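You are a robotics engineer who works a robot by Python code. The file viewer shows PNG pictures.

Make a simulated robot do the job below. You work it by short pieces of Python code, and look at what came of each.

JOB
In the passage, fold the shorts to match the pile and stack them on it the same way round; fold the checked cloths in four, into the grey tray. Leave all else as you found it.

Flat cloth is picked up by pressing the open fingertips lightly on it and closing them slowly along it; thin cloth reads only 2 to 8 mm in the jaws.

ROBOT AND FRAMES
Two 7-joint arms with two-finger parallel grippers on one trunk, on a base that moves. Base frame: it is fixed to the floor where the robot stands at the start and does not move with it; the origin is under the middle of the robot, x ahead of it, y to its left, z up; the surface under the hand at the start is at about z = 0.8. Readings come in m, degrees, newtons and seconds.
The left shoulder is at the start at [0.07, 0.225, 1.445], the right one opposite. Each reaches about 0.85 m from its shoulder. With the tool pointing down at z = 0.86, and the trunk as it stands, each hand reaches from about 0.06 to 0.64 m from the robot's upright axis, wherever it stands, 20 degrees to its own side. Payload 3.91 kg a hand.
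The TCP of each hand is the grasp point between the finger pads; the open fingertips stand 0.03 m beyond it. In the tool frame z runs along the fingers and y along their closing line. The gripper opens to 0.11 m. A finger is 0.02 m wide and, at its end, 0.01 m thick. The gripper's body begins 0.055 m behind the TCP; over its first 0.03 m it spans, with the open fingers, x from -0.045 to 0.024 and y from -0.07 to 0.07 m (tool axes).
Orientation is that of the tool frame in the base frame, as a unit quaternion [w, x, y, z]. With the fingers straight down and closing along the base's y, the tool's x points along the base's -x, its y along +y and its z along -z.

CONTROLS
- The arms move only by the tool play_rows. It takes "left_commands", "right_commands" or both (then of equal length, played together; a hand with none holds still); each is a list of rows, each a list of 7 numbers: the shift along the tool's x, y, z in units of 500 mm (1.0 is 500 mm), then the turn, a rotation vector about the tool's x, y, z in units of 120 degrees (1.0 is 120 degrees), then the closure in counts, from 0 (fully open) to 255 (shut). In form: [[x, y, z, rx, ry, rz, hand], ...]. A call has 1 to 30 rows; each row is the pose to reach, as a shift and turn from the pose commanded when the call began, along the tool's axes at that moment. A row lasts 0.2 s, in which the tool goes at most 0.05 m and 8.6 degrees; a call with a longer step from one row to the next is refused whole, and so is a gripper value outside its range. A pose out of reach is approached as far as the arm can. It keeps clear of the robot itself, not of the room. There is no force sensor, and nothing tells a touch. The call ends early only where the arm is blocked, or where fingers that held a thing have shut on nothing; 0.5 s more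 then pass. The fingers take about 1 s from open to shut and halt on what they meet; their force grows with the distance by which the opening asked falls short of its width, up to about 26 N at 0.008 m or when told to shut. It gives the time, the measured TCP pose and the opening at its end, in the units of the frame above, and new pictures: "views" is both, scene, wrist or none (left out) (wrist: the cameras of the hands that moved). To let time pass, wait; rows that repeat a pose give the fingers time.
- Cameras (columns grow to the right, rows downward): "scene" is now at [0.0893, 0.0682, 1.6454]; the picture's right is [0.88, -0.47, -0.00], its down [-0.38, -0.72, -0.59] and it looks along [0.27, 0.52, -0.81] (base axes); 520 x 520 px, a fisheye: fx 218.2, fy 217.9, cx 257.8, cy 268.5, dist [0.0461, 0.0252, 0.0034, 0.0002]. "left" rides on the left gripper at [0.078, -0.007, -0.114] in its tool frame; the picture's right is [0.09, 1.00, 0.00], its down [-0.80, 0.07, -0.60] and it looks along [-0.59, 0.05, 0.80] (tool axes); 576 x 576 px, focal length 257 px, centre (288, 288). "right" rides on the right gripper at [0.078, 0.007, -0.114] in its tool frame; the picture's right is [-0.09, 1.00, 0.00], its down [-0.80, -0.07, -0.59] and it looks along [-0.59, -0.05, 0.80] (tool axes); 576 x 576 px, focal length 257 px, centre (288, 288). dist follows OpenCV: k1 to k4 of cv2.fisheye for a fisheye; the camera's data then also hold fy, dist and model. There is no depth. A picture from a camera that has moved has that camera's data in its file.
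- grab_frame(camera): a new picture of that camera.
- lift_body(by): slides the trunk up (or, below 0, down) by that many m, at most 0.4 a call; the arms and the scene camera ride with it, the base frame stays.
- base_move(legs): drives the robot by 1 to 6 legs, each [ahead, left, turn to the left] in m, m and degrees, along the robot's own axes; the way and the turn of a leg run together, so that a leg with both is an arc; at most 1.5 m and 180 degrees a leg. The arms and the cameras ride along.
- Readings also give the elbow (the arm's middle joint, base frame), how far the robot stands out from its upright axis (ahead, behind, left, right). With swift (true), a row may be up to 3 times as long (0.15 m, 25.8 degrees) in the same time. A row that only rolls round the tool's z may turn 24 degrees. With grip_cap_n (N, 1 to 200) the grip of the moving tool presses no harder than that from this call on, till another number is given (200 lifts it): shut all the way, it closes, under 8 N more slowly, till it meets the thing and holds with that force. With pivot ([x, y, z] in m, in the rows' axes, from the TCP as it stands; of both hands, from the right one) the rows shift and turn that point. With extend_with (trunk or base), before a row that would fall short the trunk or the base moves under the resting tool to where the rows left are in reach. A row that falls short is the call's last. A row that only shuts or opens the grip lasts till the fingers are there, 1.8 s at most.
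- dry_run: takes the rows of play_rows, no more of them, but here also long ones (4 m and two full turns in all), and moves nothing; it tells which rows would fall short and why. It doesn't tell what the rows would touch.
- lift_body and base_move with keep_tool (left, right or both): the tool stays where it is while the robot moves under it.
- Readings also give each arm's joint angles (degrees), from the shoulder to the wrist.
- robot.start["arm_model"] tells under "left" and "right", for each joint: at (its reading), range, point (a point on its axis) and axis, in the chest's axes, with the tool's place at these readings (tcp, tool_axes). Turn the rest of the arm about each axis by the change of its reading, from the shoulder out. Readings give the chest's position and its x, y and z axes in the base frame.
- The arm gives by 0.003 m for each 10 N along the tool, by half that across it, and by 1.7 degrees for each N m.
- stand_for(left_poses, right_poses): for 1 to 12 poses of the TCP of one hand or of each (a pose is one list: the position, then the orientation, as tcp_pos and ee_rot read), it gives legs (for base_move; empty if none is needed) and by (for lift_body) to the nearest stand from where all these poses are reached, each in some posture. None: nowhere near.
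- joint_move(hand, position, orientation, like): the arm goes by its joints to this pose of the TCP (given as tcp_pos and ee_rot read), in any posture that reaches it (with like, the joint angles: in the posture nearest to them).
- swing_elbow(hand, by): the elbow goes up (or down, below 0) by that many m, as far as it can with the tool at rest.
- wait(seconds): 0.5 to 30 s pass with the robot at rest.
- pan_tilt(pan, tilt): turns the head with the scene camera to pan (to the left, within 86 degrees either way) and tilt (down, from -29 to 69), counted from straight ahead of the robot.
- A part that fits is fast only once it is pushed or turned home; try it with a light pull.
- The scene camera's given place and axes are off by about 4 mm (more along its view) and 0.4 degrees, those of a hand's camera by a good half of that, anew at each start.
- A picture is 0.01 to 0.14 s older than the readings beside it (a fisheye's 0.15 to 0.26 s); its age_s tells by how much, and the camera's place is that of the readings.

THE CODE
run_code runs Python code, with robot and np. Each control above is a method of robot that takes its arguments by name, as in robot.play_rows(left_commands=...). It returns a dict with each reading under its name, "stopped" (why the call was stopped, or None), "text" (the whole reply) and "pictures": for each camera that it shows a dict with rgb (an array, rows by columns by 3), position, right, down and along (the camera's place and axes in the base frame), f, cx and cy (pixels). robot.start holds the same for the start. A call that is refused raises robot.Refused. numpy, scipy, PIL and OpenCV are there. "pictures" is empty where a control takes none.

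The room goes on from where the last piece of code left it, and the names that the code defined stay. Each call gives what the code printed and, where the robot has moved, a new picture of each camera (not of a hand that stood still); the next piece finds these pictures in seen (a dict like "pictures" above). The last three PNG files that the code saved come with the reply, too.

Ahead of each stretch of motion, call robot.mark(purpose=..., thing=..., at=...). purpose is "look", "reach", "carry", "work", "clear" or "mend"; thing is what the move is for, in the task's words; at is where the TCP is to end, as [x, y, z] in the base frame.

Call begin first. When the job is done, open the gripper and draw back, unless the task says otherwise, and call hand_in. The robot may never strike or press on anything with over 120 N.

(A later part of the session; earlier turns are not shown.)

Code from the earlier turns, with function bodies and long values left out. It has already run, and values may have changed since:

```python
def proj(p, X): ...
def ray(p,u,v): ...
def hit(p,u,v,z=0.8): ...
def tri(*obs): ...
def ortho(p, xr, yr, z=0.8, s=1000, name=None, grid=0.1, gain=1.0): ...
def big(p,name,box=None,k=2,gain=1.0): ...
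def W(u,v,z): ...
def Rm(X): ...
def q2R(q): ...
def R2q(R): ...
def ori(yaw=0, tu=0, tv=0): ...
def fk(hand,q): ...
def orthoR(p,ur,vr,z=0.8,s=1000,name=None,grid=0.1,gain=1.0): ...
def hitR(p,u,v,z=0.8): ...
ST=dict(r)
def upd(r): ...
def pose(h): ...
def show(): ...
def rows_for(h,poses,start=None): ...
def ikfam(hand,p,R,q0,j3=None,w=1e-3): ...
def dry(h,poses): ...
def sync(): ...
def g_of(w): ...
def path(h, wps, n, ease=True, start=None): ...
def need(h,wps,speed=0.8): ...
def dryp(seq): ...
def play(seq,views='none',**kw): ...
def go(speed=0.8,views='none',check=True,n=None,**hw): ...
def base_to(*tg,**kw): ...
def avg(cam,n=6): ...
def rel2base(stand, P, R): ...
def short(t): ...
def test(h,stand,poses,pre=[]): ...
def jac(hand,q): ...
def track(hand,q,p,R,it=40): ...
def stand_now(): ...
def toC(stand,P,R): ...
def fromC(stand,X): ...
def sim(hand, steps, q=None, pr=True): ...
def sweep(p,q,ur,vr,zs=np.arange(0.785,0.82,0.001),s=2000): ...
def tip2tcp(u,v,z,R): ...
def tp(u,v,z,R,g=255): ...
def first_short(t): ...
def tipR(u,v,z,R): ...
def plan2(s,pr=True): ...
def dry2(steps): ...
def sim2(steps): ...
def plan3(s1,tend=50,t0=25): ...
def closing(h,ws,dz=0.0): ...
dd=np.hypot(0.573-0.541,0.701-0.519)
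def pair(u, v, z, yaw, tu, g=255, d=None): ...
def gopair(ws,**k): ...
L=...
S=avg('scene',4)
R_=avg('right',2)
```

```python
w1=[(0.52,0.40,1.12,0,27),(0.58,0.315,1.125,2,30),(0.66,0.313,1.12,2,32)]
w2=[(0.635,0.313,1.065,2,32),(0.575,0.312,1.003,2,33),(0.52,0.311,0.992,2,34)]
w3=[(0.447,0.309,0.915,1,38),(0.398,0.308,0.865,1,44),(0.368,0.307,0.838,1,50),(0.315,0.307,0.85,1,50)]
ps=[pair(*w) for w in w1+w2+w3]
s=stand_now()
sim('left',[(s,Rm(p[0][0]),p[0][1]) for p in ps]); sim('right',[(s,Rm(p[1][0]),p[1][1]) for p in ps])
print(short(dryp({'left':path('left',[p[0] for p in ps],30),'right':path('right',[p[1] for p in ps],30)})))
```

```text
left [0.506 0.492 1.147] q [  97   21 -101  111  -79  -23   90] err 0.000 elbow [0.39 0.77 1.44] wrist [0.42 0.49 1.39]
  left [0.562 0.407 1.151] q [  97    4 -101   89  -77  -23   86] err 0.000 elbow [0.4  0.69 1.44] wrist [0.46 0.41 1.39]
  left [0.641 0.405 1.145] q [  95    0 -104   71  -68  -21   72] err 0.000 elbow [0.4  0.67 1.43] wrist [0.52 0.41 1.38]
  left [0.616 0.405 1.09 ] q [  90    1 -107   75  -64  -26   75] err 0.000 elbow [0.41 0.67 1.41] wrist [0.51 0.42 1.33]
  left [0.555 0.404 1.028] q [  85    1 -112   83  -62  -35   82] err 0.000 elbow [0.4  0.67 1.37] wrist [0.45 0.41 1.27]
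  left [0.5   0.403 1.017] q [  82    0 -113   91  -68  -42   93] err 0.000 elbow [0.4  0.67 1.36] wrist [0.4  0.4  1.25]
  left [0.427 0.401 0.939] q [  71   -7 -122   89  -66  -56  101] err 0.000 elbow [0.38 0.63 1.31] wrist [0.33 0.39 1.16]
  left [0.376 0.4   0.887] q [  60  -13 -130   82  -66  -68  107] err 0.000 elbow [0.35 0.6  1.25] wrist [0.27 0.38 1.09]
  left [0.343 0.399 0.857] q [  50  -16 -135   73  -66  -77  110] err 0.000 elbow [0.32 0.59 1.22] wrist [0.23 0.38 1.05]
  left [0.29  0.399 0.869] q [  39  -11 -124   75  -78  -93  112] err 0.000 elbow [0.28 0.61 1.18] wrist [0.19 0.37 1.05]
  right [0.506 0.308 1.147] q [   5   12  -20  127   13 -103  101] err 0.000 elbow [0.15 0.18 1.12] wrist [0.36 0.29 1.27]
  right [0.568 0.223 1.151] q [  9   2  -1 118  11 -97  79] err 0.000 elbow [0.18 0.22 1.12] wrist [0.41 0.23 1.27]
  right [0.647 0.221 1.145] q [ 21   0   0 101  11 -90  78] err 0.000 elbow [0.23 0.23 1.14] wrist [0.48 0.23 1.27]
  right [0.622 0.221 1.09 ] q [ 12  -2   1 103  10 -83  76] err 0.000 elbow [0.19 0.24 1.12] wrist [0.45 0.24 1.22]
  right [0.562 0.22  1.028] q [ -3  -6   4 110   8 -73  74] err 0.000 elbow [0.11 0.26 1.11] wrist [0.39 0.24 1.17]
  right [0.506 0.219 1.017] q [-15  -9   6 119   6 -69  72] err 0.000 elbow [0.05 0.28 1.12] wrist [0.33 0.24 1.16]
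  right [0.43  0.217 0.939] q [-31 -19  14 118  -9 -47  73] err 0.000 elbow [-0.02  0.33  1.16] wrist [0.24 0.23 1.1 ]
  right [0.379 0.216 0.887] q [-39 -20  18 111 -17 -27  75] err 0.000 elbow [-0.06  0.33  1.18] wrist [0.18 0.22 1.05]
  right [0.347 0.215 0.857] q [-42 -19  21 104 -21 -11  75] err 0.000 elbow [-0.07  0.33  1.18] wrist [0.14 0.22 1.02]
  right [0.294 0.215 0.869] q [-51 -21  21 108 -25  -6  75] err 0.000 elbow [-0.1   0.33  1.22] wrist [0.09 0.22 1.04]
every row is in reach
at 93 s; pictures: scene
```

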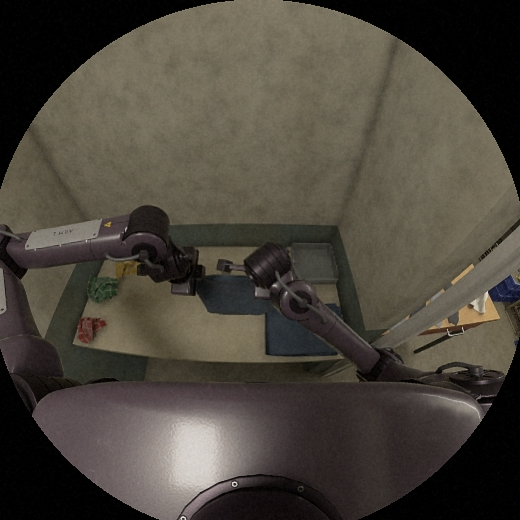

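```python
gopair(w1+[w2[0]],speed=0.45); show()
L=robot.grab_frame(camera='left')['pictures']['left']; S=avg('scene',4)
big(L,'a.png',box=(130,80,430,380),k=3.5,gain=1.8)
big(S,'b.png',box=(200,200,400,380),k=5.5,gain=2)
```

```text
left room [0.6163 0.4056 1.0899] z [ 0.53  0.   -0.85] x [-0.03  1.   -0.01] open 0.0069 elbow [0.41 0.66 1.44] [97.0, -1.6, -116.0, 77.7, -60.4, -19.6, 81.6]
right room [0.6231 0.2211 1.0897] z [ 0.53 -0.   -0.85] x [-0.03  1.   -0.02] open 0.0077 elbow [0.18 0.24 1.12] [11.0, -1.7, 0.8, 104.4, 11.1, -82.8, 75.8]
base [0.036 0.461] 0.3 chest z 1.4088 out [0.61, 0.26, 0.29, 0.28] stopped None t 98.8
at 99 s; pictures: scene, right, left, a.png, b.png
```

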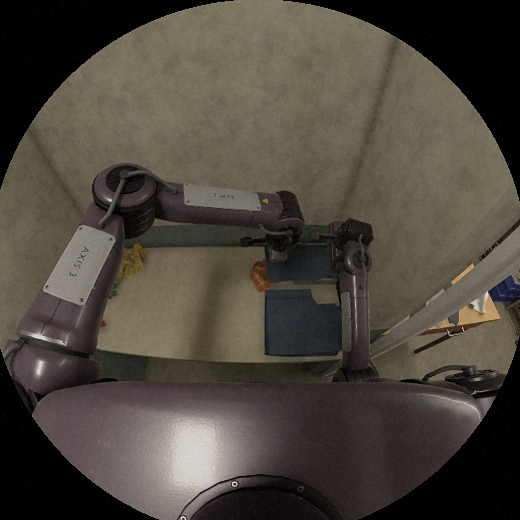

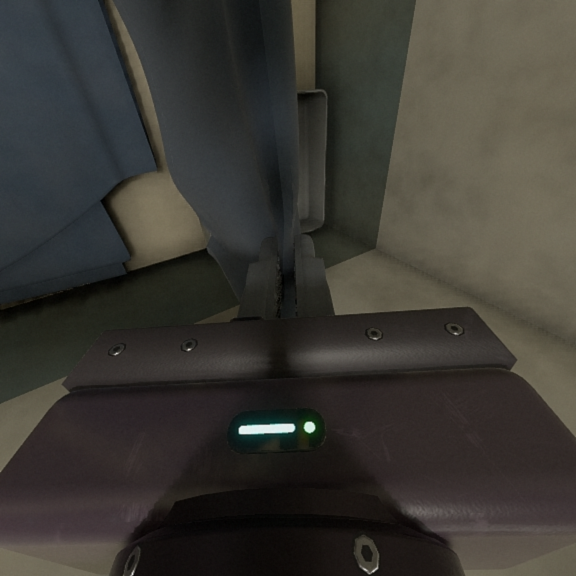

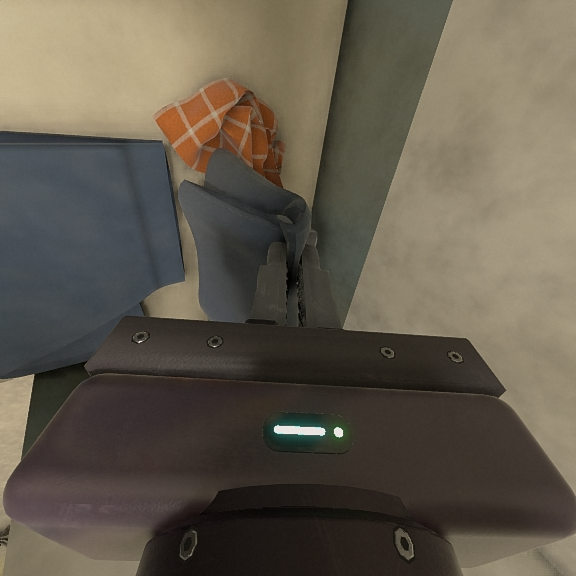

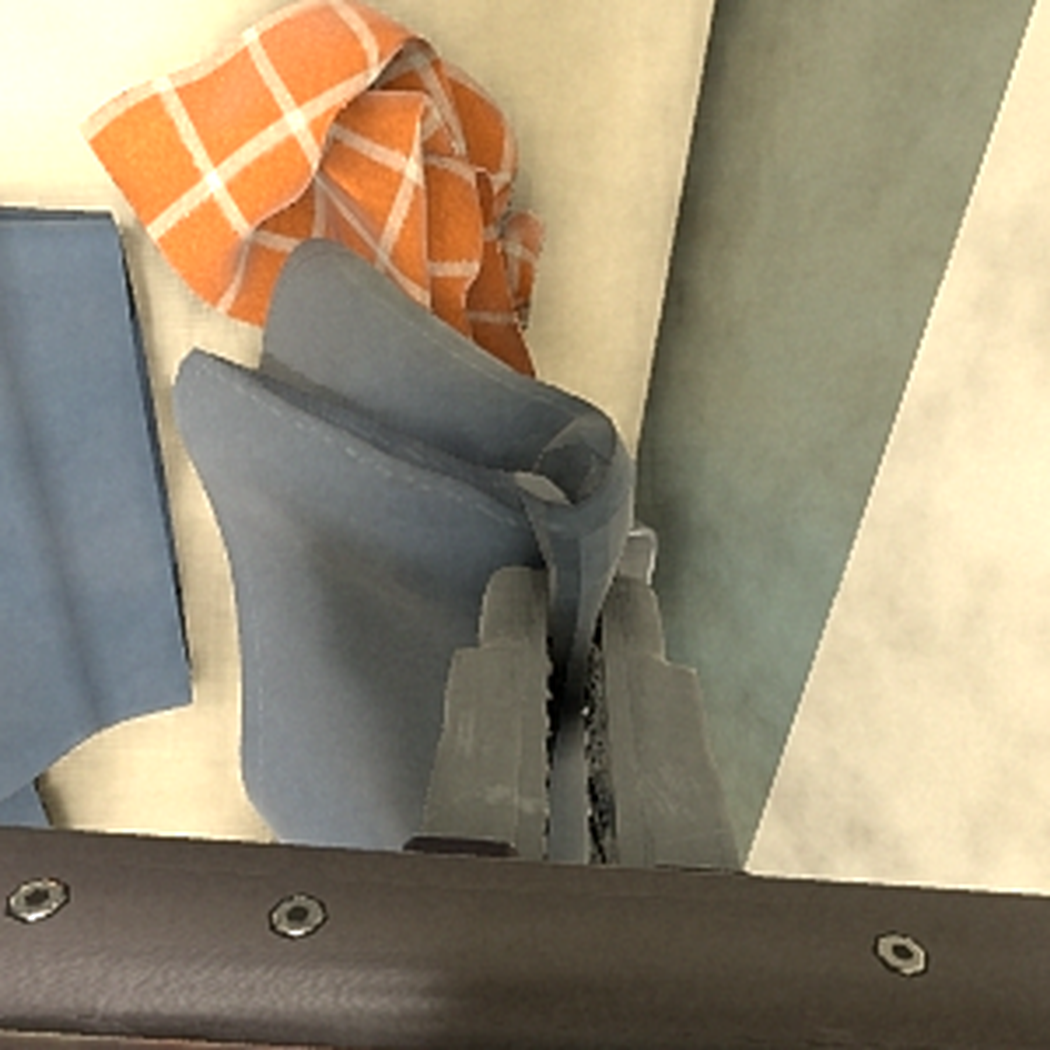

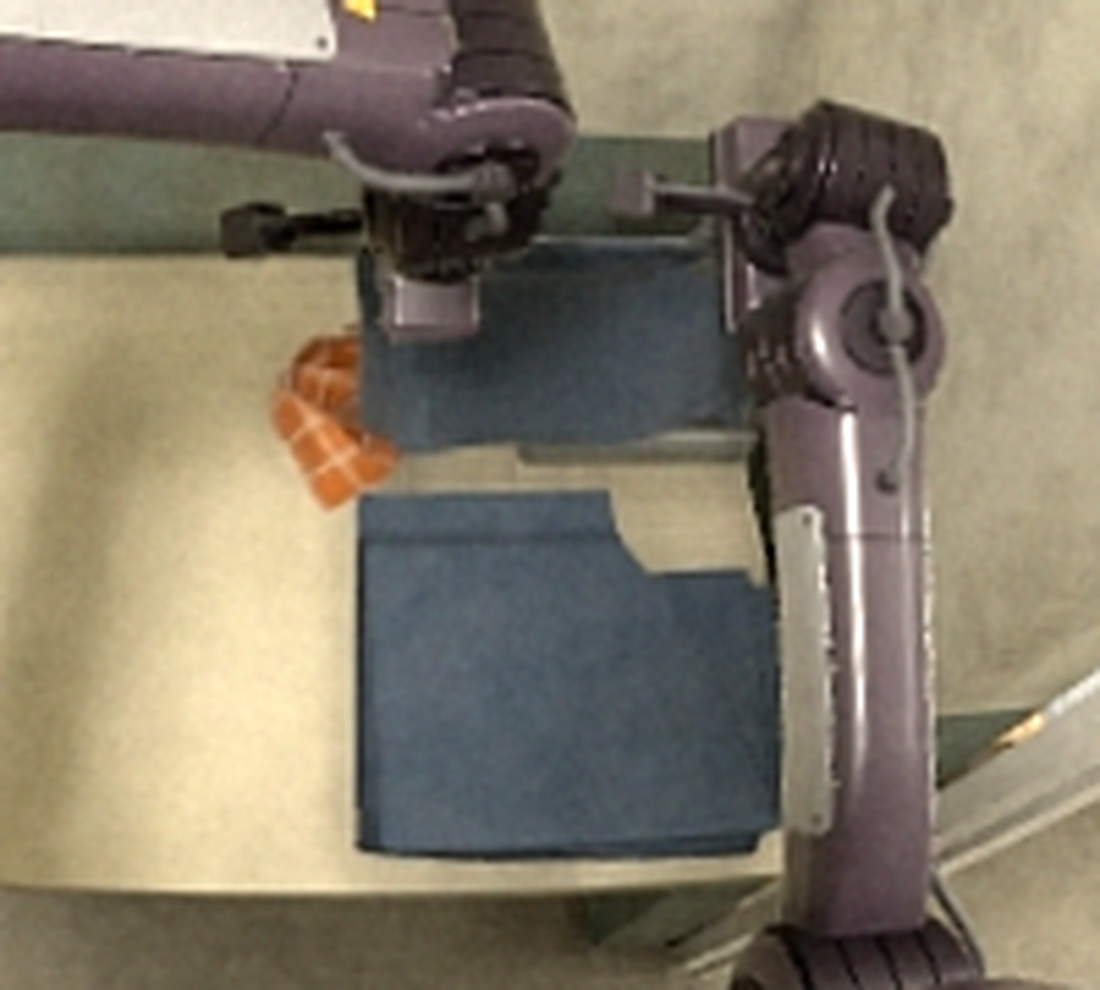

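```python
gopair([(0.595,0.312,1.04,2,32),(0.572,0.312,1.006,2,33),(0.52,0.311,0.994,2,34),(0.485,0.310,0.958,1,36)],speed=0.4); show()
L=robot.grab_frame(camera='left')['pictures']['left']; S=avg('scene',4)
big(L,'a.png',box=(130,80,430,380),k=3.5,gain=1.8)
big(S,'b.png',box=(200,200,400,380),k=5.5,gain=2)
```

```text
left room [0.4659 0.4026 0.9817] z [ 0.59  0.   -0.81] x [-0.01  1.   -0.01] open 0.0069 elbow [0.4  0.63 1.37] [84.0, -7.9, -124.1, 92.4, -64.9, -42.8, 104.5]
right room [0.4692 0.218  0.9819] z [ 0.58  0.   -0.81] x [-0.02  1.   -0.01] open 0.0077 elbow [-0.    0.28  1.13] [-25.2, -8.4, 7.2, 120.1, -4.4, -58.7, 82.0]
base [0.036 0.461] 0.3 chest z 1.4088 out [0.46, 0.26, 0.29, 0.29] stopped None t 102.4
at 103 s; pictures: scene, right, left, a.png, b.png
```

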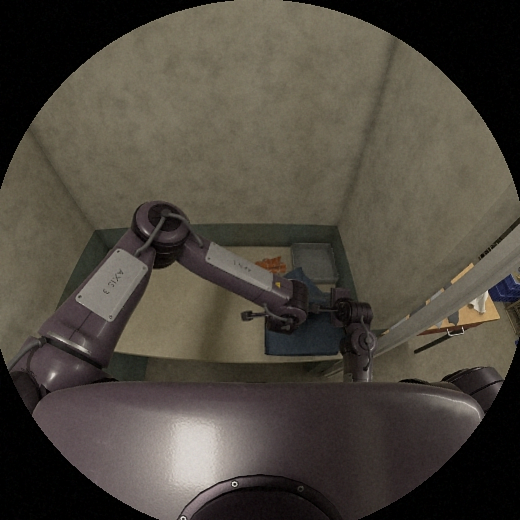

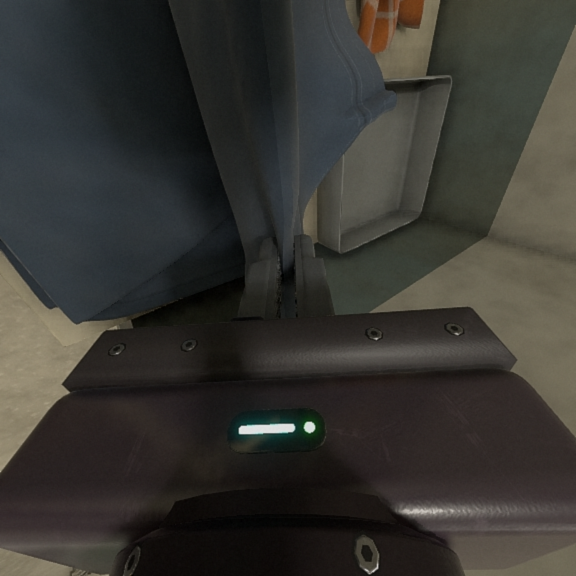

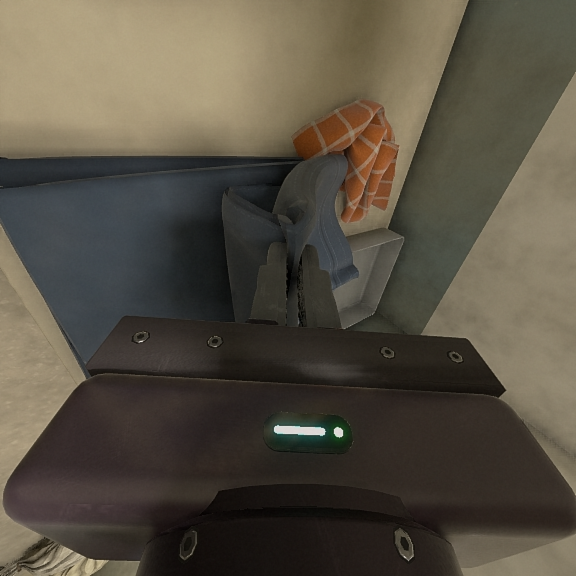

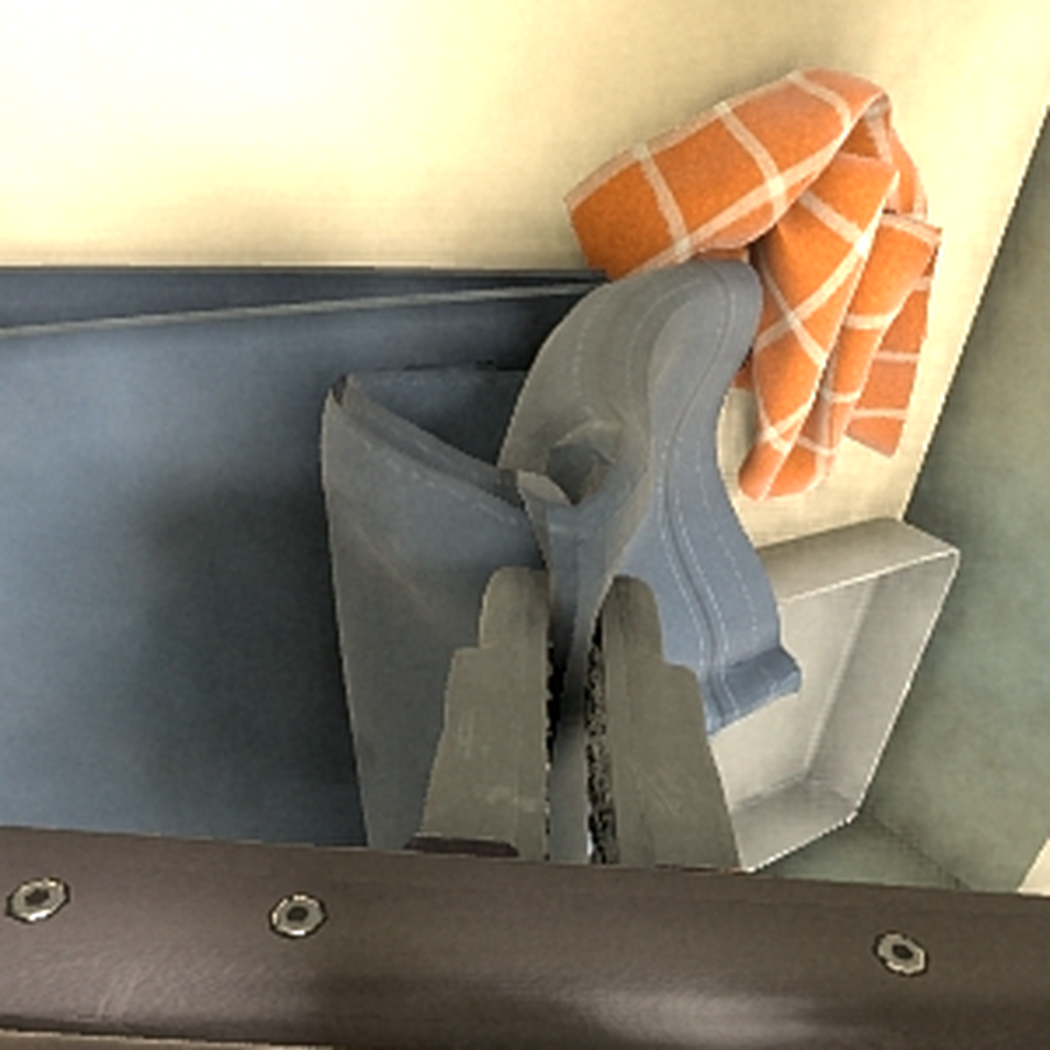

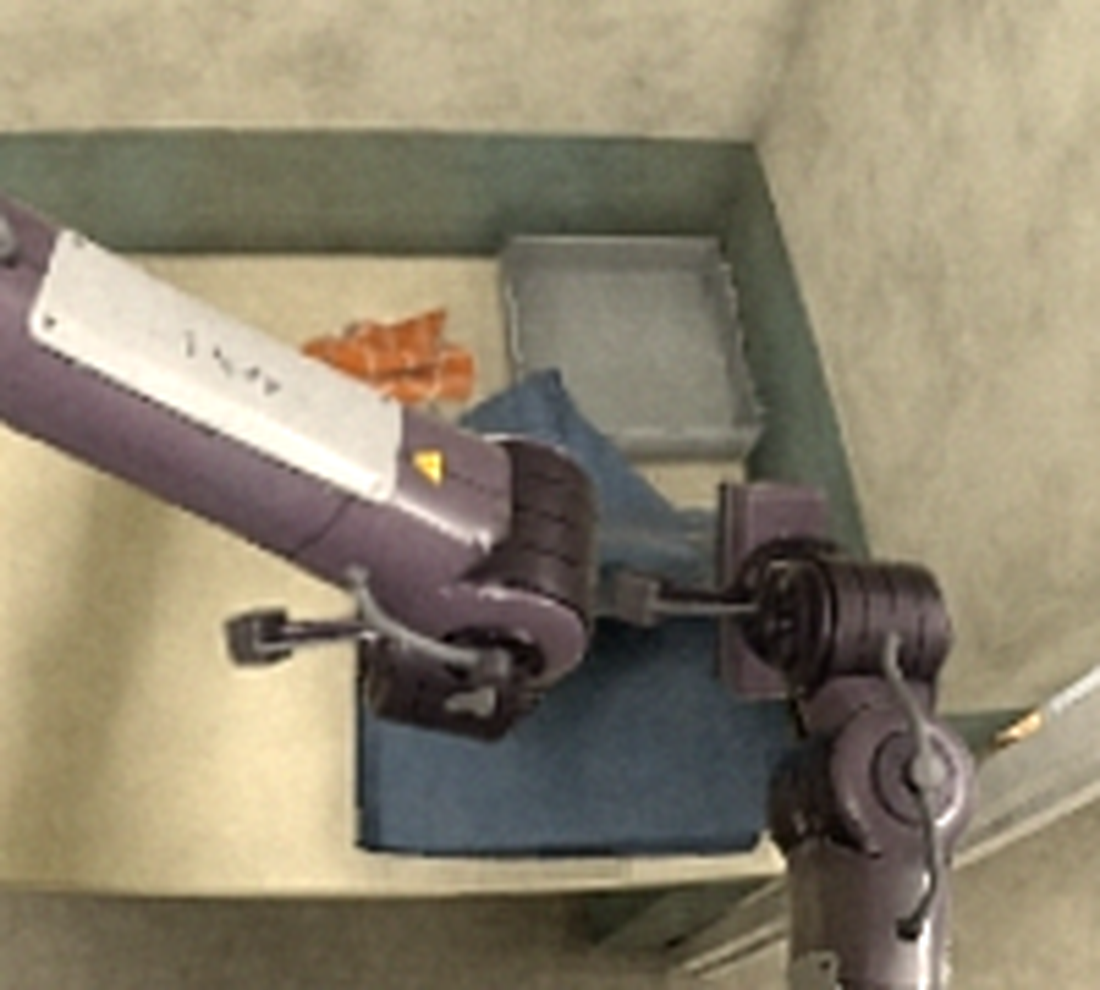

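```python
gopair([(0.44,0.309,0.915,1,39),(0.395,0.308,0.868,0,45),(0.368,0.307,0.842,0,50)],speed=0.4); show()
L=avg('left',2); S=avg('scene',5); R_=avg('right',2)
orthoR(S,(0.25,0.9),(0.05,0.65),z=0.825,name='a.png',gain=2,grid=0.05,s=1600)
orthoR(L,(0.25,0.9),(0.05,0.65),z=0.825,name='b.png',gain=1.6,grid=0.05,s=1600)
orthoR(R_,(0.25,0.9),(0.05,0.65),z=0.825,name='c.png',gain=1.8,grid=0.05,s=1600)
```

```text
left room [0.346  0.4006 0.8617] z [ 0.77  0.   -0.64] x [0. 1. 0.] open 0.0072 elbow [0.32 0.61 1.21] [49.4, -11.1, -130.5, 76.7, -57.2, -82.1, 96.9]
right room [0.3452 0.2158 0.8623] z [ 0.77  0.   -0.64] x [0. 1. 0.] open 0.0077 elbow [-0.09  0.27  1.19] [-46.2, -6.7, 8.9, 105.2, -9.8, -8.5, 85.8]
base [0.036 0.461] 0.3 chest z 1.4095 out [0.36, 0.26, 0.29, 0.29] stopped None t 105.2
at 105 s; pictures: scene, right, left, a.png, b.png, c.png
```

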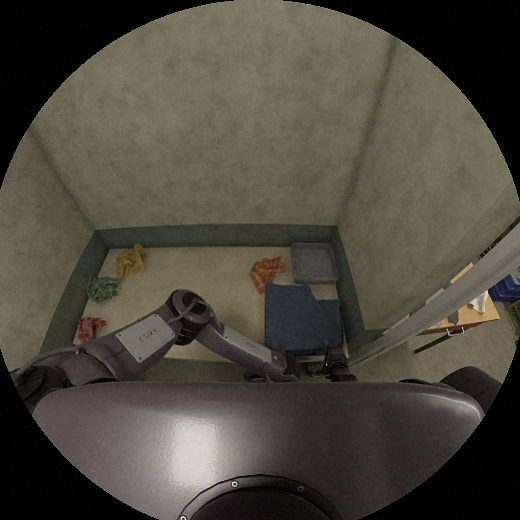

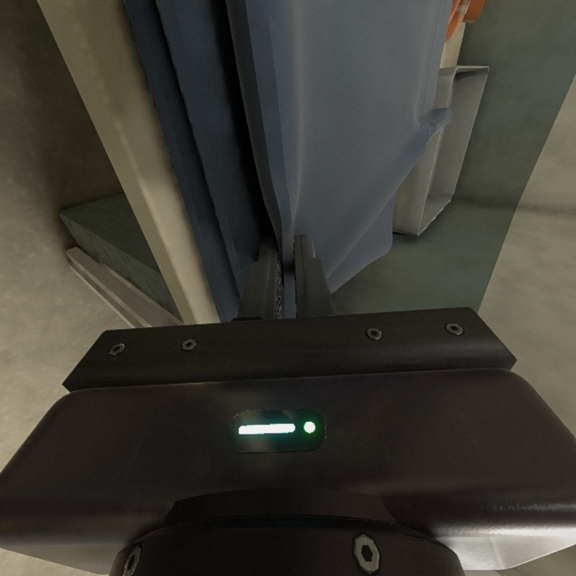

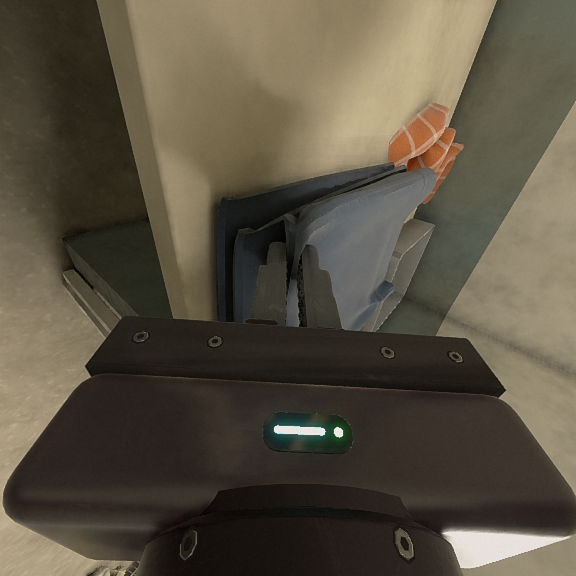

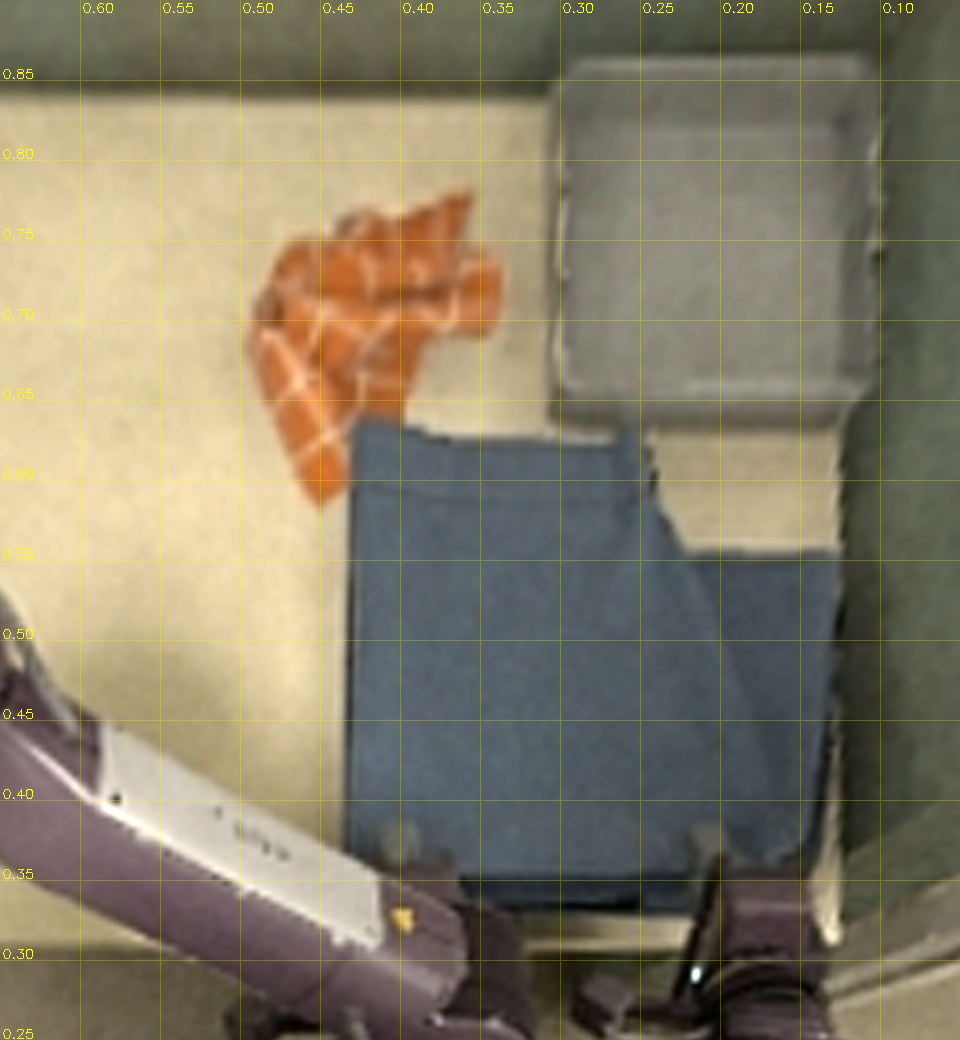

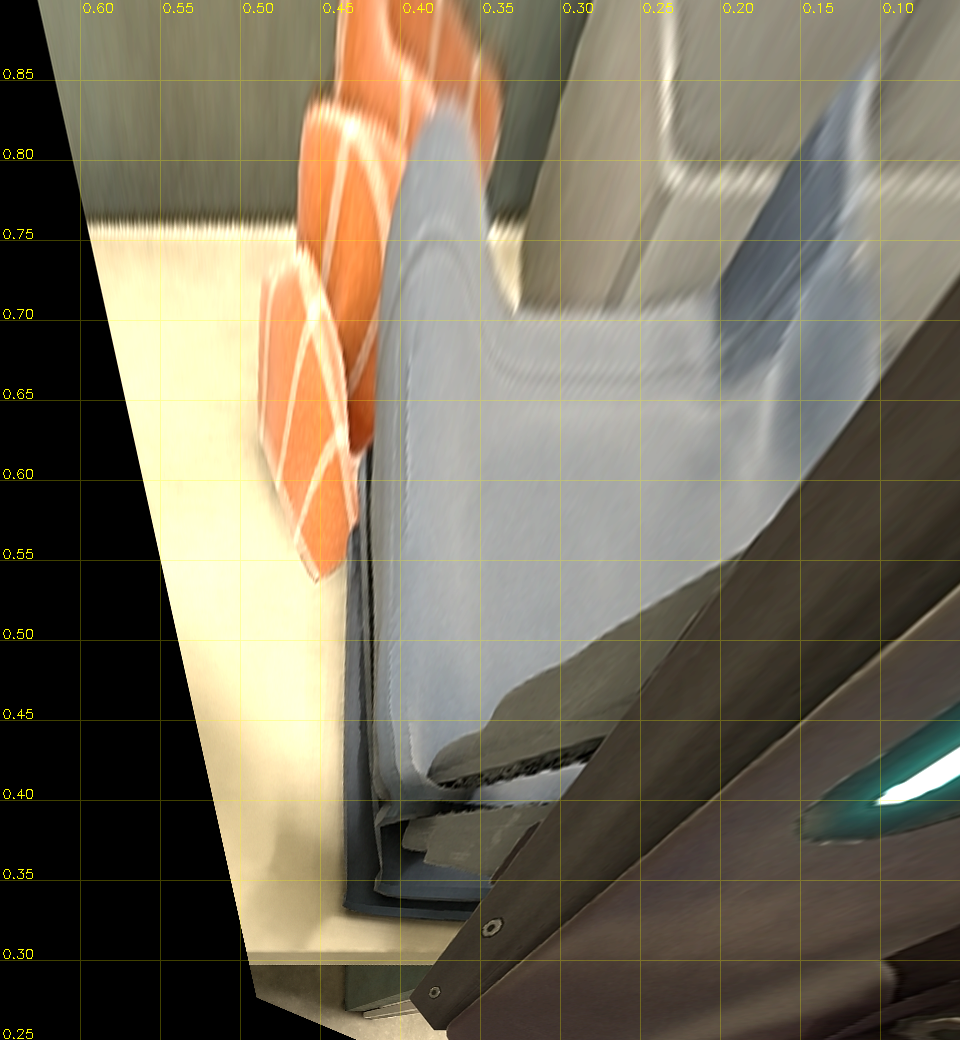

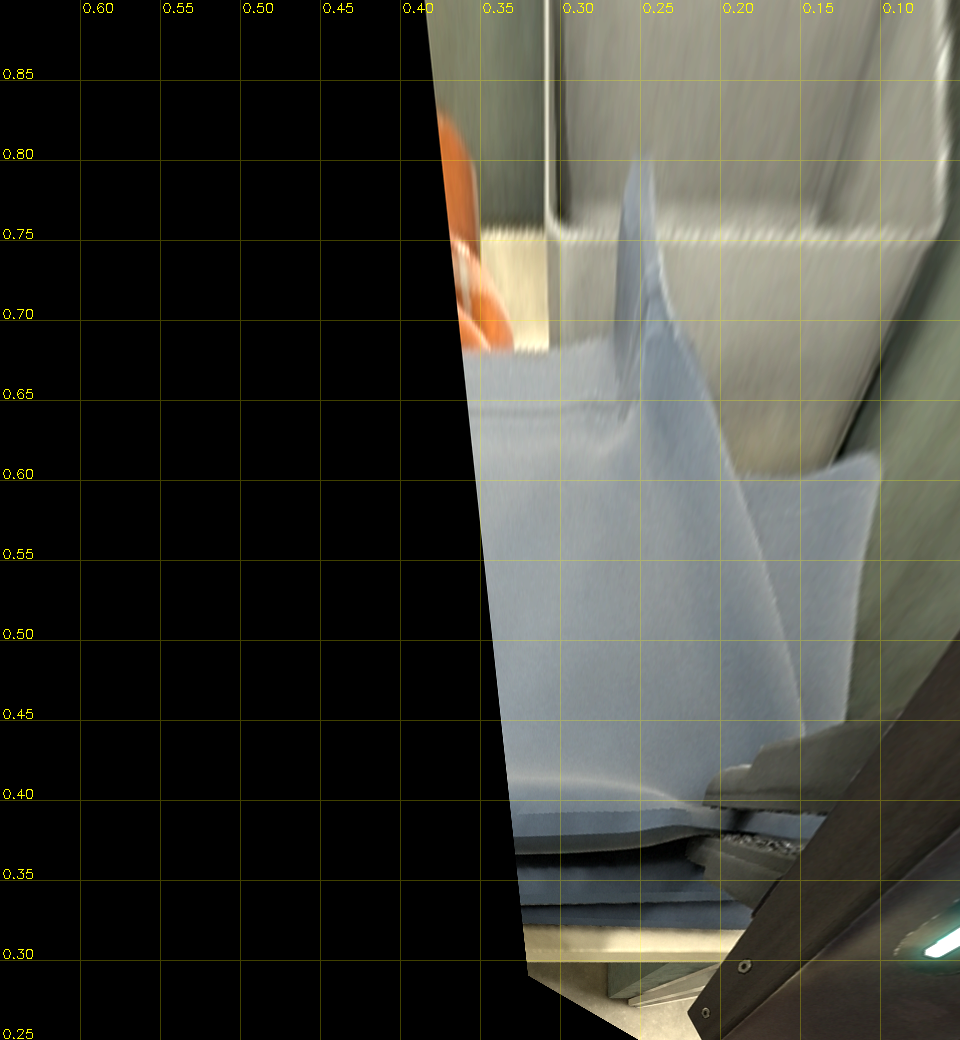

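```python
gopair([(0.359,0.307,0.842,0,52)],n=2)
robot.mark(purpose='clear',thing='the shorts on the pile',at=list(W(0.29,0.40,0.90)))
g=g_of(0.03)
ps=[pair(0.360,0.307,0.845,0,52,g),pair(0.361,0.307,0.848,0,52,g),pair(0.361,0.307,0.849,0,52,g),pair(0.36,0.307,0.85,0,52,g)]
sl=[p[0] for p in ps]; sr=[p[1] for p in ps]
e=[pair(0.318,0.307,0.862,0,50,g),pair(0.33,0.32,0.93,0,35,g)]
sl+=path('left',[p[0] for p in e],8,start=sl[-1]); sr+=path('right',[p[1] for p in e],8,start=sr[-1])
t=dryp({'left':sl,'right':sr}); print(short(t))
if 'short' not in t:
    play({'left':sl,'right':sr}); show()
    L=avg('left',2); S=avg('scene',5); R_=avg('right',2)
    orthoR(S,(0.25,0.9),(0.05,0.65),z=0.825,name='a.png',gain=2,grid=0.05,s=1600)
```

```text
every row is in reach
left room [0.3135 0.4129 0.9542] z [ 0.58  0.   -0.82] x [-0.  1.  0.] open 0.03 elbow [0.26 0.73 1.15] [30.2, 12.0, -89.8, 103.9, -67.5, -95.3, 67.1]
right room [0.3133 0.2285 0.9542] z [ 0.57  0.   -0.82] x [0. 1. 0.] open 0.0297 elbow [-0.13  0.29  1.23] [-57.2, -10.2, 5.8, 131.1, -8.0, -38.8, 85.2]
base [0.036 0.461] 0.3 chest z 1.4093 out [0.31, 0.26, 0.32, 0.29] stopped None t 109.9
at 110 s; pictures: scene, right, left, a.png
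```

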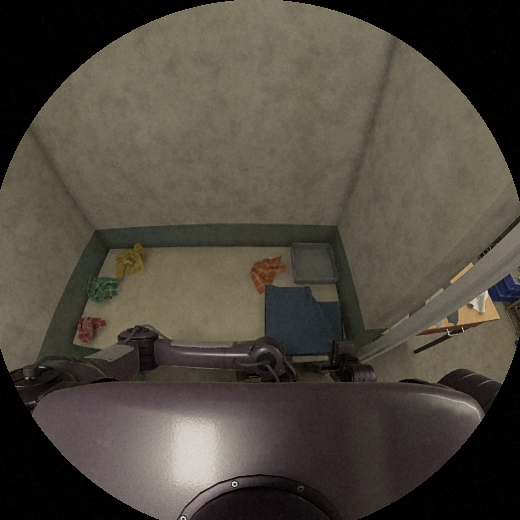

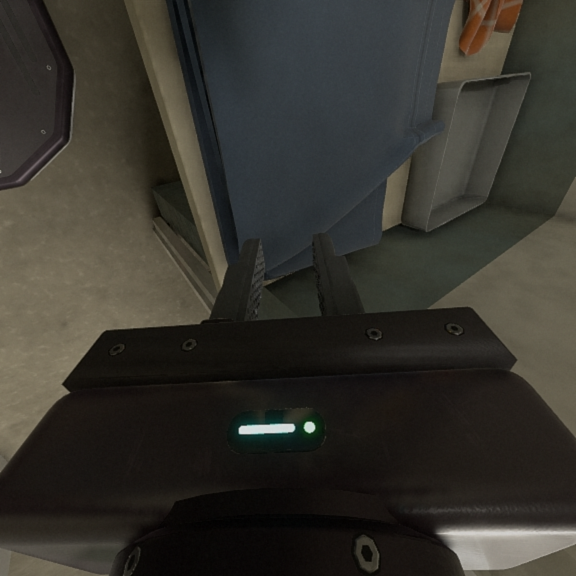

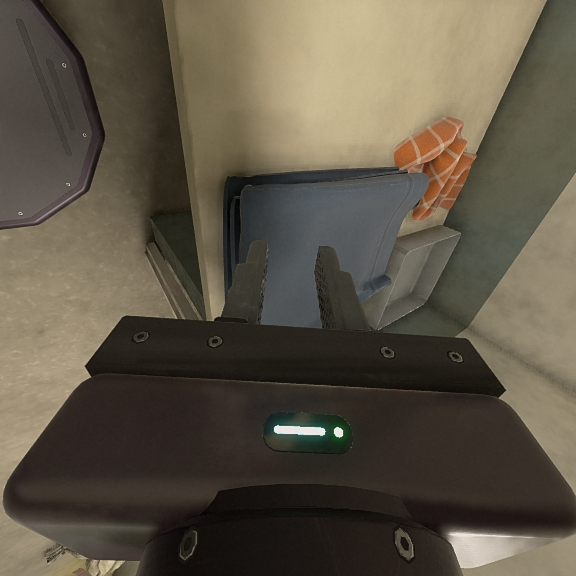

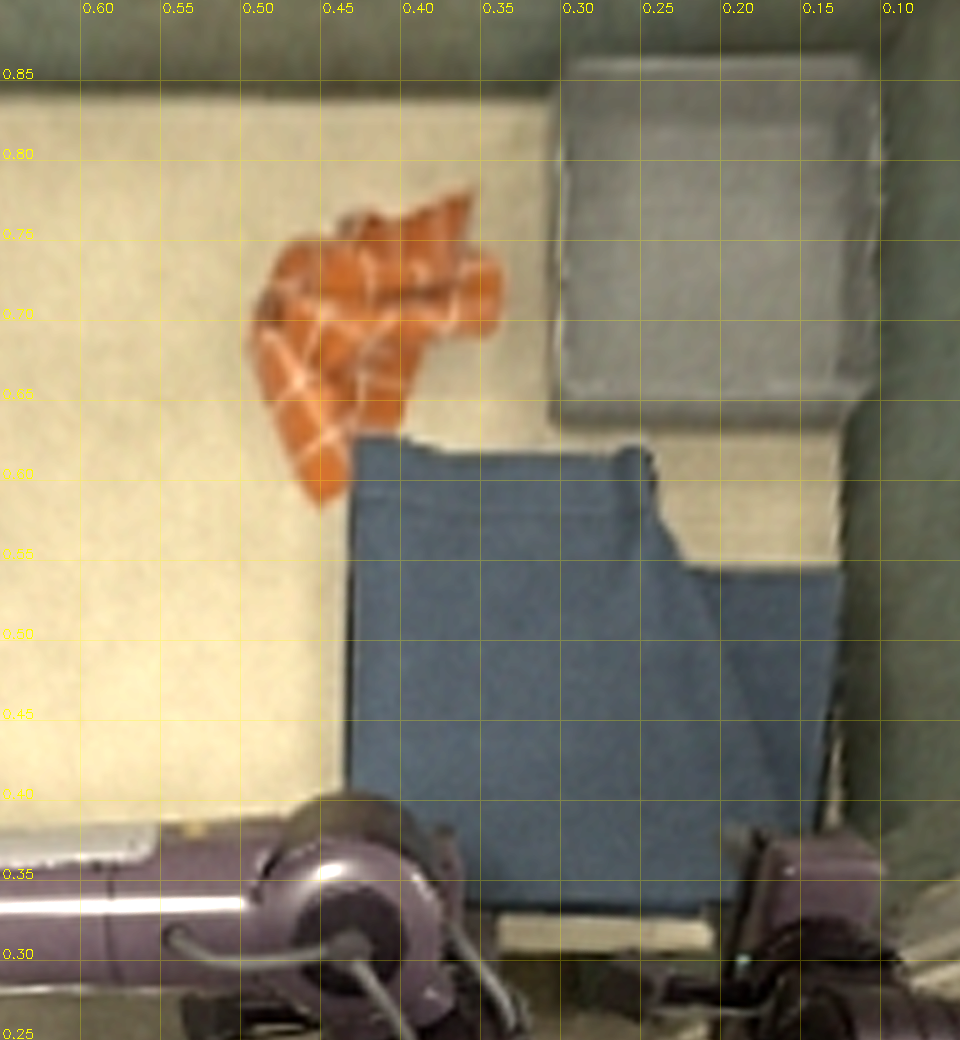

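```python
def simt(h,s,Ps,**k): return sim(h,[(s,tipR(*p),p[3]) for p in Ps],**k)
for s in ((0.15,0.62,0,1.41),(0.15,0.62,0,1.36)):
    print(s)
    Rp=[(0.56,0.46,0.90,ori(0)),(0.61,0.46,0.80,ori(-70)),(0.62,0.55,1.22,ori(-70,55)),(0.60,0.52,1.11,ori(-90,35)),(0.42,0.52,0.81,ori(-90,20)),(0.55,0.66,0.80,ori(0)),(0.745,0.16,0.98,ori(0,10,-30)),(0.745,0.26,0.82,ori(0,10,-33))]
    simt('right',s,Rp); print(first_short(test('right',s,[(tipR(*p),p[3]) for p in Rp])))
    Lp=[(0.50,0.85,0.95,ori(0)),(0.72,1.01,0.80,ori(0)),(0.575,1.12,0.80,ori(0)),(0.42,1.12,0.80,ori(0)),(0.62,0.8,1.22,ori(-70,55)),(0.60,0.80,1.11,ori(-90,35)),(0.42,0.80,0.81,ori(-90,20))]
    simt('left',s,Lp); print(first_short(test('left',s,[(tipR(*p),p[3]) for p in Lp])))
```

```text
(0.15, 0.62, 0, 1.41)
  right [0.56 0.46 0.93] q [ -2  -7   5  97 -57 -98  52] err 0.000 elbow [0.23 0.43 1.11] wrist [0.51 0.4  1.11]
  right [0.61 0.46 0.83] q [  6   2 -10  73 -17 -78  97] err 0.000 elbow [0.27 0.38 1.11] wrist [0.54 0.43 1.04]
  right [0.595 0.55  1.237] q [ 30  34 -52 138  -9 -97 138] err 0.000 elbow [0.36 0.24 1.19] wrist [0.43 0.48 1.32]
  right [0.583 0.52  1.135] q [  6  26 -38 133   6 -94 129] err 0.000 elbow [0.26 0.27 1.14] wrist [0.43 0.47 1.26]
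  right [0.41  0.52  0.838] q [  5  41 -80 106  17 -63 157] err 0.000 elbow [0.25 0.21 1.17] wrist [0.31 0.46 1.04]
  right [0.55 0.66 0.83] q [ 31   1 -61  55 -59 -57 111] err 0.000 elbow [0.39 0.41 1.16] wrist [0.57 0.6  1.06]
  right [0.74  0.175 1.006] q [ 60  43 -68  58 -71 -49  94] err 0.000 elbow [0.43 0.2  1.3 ] wrist [0.7  0.24 1.24]
  right [0.74  0.276 0.845] q [ 52  15 -78  25 -43 -48  84] err 0.000 elbow [0.45 0.33 1.23] wrist [0.69 0.36 1.07]
row 5: the arm would meet the other arm; short by 0.141 m and 6.0 degrees
  left [0.5  0.85 0.98] q [ -14  -15   17  118  -43 -104   21] err 0.000 elbow [0.17 0.77 1.12] wrist [0.43 0.88 1.15]
  left [0.72 1.01 0.83] q [ 42  17   4  18 -20 -60   3] err 0.000 elbow [0.43 0.93 1.21] wrist [0.65 1.01 1.06]
  left [0.575 1.12  0.83 ] q [ 12  26  23  51 -47 -65  15] err 0.000 elbow [0.29 0.98 1.15] wrist [0.51 1.14 1.05]
  left [0.42 1.12 0.83] q [-15  19  40  76 -62 -63  22] err 0.000 elbow [0.16 0.95 1.14] wrist [0.36 1.14 1.06]
  left [0.595 0.8   1.237] q [  2 -10  11 143 -83 -87  -2] err 0.008 elbow [0.25 0.8  1.12] wrist [0.43 0.87 1.33]
  left [0.583 0.8   1.135] q [ -3 -21  16 133 -82 -96 -34] err 0.000 elbow [0.22 0.74 1.13] wrist [0.44 0.86 1.26]
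  left [0.41  0.8   0.838] q [ -3  53 -68 110   9 -53 -20] err 0.000 elbow [0.22 1.07 1.22] wrist [0.31 0.86 1.05]
row 1: the arm would meet the robot's body; short by 0.042 m and 14.0 degrees
(0.15, 0.62, 0, 1.36)
  right [0.56 0.46 0.93] q [  -1  -17   11  104  -60 -109   46] err 0.000 elbow [0.23 0.48 1.07] wrist [0.51 0.41 1.1 ]
  right [0.61 0.46 0.83] q [  5   1  -6  82 -27 -87 103] err 0.000 elbow [0.27 0.39 1.06] wrist [0.55 0.42 1.03]
  right [0.595 0.55  1.237] q [  22   16  -34  139  -27 -105  133] err 0.000 elbow [0.34 0.32 1.09] wrist [0.44 0.49 1.31]
  right [0.583 0.52  1.135] q [   4   11  -25  135  -17 -104  134] err 0.000 elbow [0.26 0.34 1.07] wrist [0.44 0.47 1.25]
  right [0.41  0.52  0.838] q [ 14  46 -86 117   7 -70 171] err 0.000 elbow [0.28 0.19 1.15] wrist [0.33 0.45 1.04]
  right [0.55 0.66 0.83] q [ 31   1 -54  63 -74 -64 122] err 0.000 elbow [0.39 0.41 1.11] wrist [0.59 0.6  1.06]
  right [0.74  0.175 1.006] q [ 39  33 -15  65 -73 -83  69] err 0.000 elbow [0.4  0.23 1.18] wrist [0.68 0.21 1.21]
  right [0.74  0.276 0.845] q [ 41  25 -51  49 -37 -70  66] err 0.000 elbow [0.41 0.28 1.16] wrist [0.67 0.34 1.06]
row 3: joint 5, 7 at its end; short by 0.368 m and 48.0 degrees
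  left [0.5  0.85 0.98] q [ -13  -16   14  126  -32 -112   12] err 0.000 elbow [0.17 0.77 1.07] wrist [0.43 0.87 1.15]
  left [0.72 1.01 0.83] q [ 32  14  12  42 -23 -76   4] err 0.000 elbow [0.39 0.92 1.13] wrist [0.65 1.01 1.04]
  left [0.575 1.12  0.83 ] q [ 11  15  38  66 -40 -82  -1] err 0.000 elbow [0.29 0.93 1.08] wrist [0.5  1.12 1.03]
  left [0.42 1.12 0.83] q [ -4   0  61  89 -55 -86  -6] err 0.000 elbow [0.21 0.86 1.06] wrist [0.35 1.11 1.03]
  left [0.595 0.8   1.237] q [ 10 -20  10 141 -71 -99 -21] err 0.031 elbow [0.29 0.74 1.09] wrist [0.44 0.84 1.3 ]
  left [0.583 0.8   1.135] q [  -3  -21    9  139  -55 -103  -56] err 0.000 elbow [0.23 0.74 1.08] wrist [0.43 0.84 1.24]
  left [0.41  0.8   0.838] q [ -8  58 -61 121   5 -59 -20] err 0.000 elbow [0.2  1.09 1.19] wrist [0.31 0.86 1.05]
row 1: the arm would meet the robot's body; short by 0.093 m and 30.0 degrees
at 110 s; pictures: scene
```

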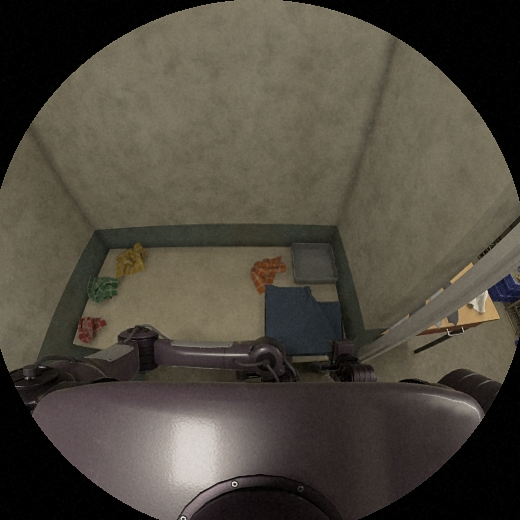

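```python
show()
BOX=np.array([[x,y,z] for x in(-0.05,0.03) for y in(-0.075,0.075) for z in(-0.055,-0.11)]+[[0.10,0,-0.125],[0.07,0,-0.10]])
def wallclear(X,r):
    c=[1.30-X[1]-r,0.865-X[0]-r]
    c.append(X[1]-0.108-r if X[0]>0.37 else np.hypot(0.37-X[0],max(0,X[1]-0.108))-r-0.03)
    return min(c)
def guard(seq,pr=True):
    s=stand_now(); worst=1
    for h,ps in seq.items():
        q=np.array(ST[h+'_joint angles'],float); m=(1,'')
        for i,(p,R,g) in enumerate(ps):
            pc,Rc=toC(s,Rm(p),R); q,e,pts=track(h,q,pc,Rc)
            for nm,X,r in [('elbow',fromC(s,pts[3]),0.06),('wrist',fromC(s,pts[4]),0.055),('wrist2',fromC(s,pts[5]),0.055)]+[('hand',Rm(p+R.apply(b)),0) for b in BOX]:
                c=wallclear(X,r)
                if c<m[0]: m=(c,nm+' row %d'%i)
        if pr: print('  ',h,'least wall room %.3f'%m[0],m[1],'end q',q.round(0).astype(int))
        worst=min(worst,m[0])
    return worst
def go(speed=0.8,views='none',check=True,n=None,room=0.02,dry_only=False,**hw):
    n=n or max(need(h,w,speed) for h,w in hw.items())
    seq={h:path(h,w,n) for h,w in hw.items()}
    if check:
        t=dryp(seq); c=guard(seq,pr=dry_only)
        if dry_only: print(short(t)); return
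        if 'fall short' in t: print('DRY:',short(t)); raise RuntimeError('not in reach')
        if c<room: guard(seq); raise RuntimeError('too near a wall')
    return play(seq,views)
robot.mark(purpose='reach',thing='the orange checked cloth',at=list(W(0.58,0.46,0.93)))
r=base_to((0.135,0.63,0)); show()
R_=avg('right',2); L=avg('left',2)
big(R_,'a.png',box=(150,0,576,330),k=2.8,gain=1.5)
```

```text
left room [0.3135 0.4129 0.9542] z [ 0.58  0.   -0.82] x [-0.  1.  0.] open 0.03 elbow [0.26 0.73 1.15] [30.2, 12.0, -89.8, 103.9, -67.5, -95.3, 67.1]
right room [0.3133 0.2285 0.9542] z [ 0.57  0.   -0.82] x [0. 1. 0.] open 0.0297 elbow [-0.13  0.29  1.23] [-57.2, -10.2, 5.8, 131.1, -8.0, -38.8, 85.2]
base [0.036 0.461] 0.3 chest z 1.4093 out [0.31, 0.26, 0.32, 0.29] stopped None t 109.9
legs [[0.1, 0.168, -0.3]]
left room [0.4142 0.5797 0.9539] z [ 0.58 -0.   -0.82] x [0.01 1.   0.  ] open 0.03 elbow [0.36 0.89 1.15] [30.4, 12.0, -89.8, 103.9, -67.5, -95.2, 67.2]
right room [0.4122 0.3952 0.9542] z [ 0.57 -0.   -0.82] x [0.01 1.   0.  ] open 0.0297 elbow [-0.03  0.45  1.23] [-57.2, -10.2, 5.8, 131.1, -8.0, -38.8, 85.2]
base [0.138 0.627] -0.2 chest z 1.4093 out [0.32, 0.26, 0.32, 0.29] stopped None t 112.0
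at 112 s; pictures: scene, right, left, a.png
```

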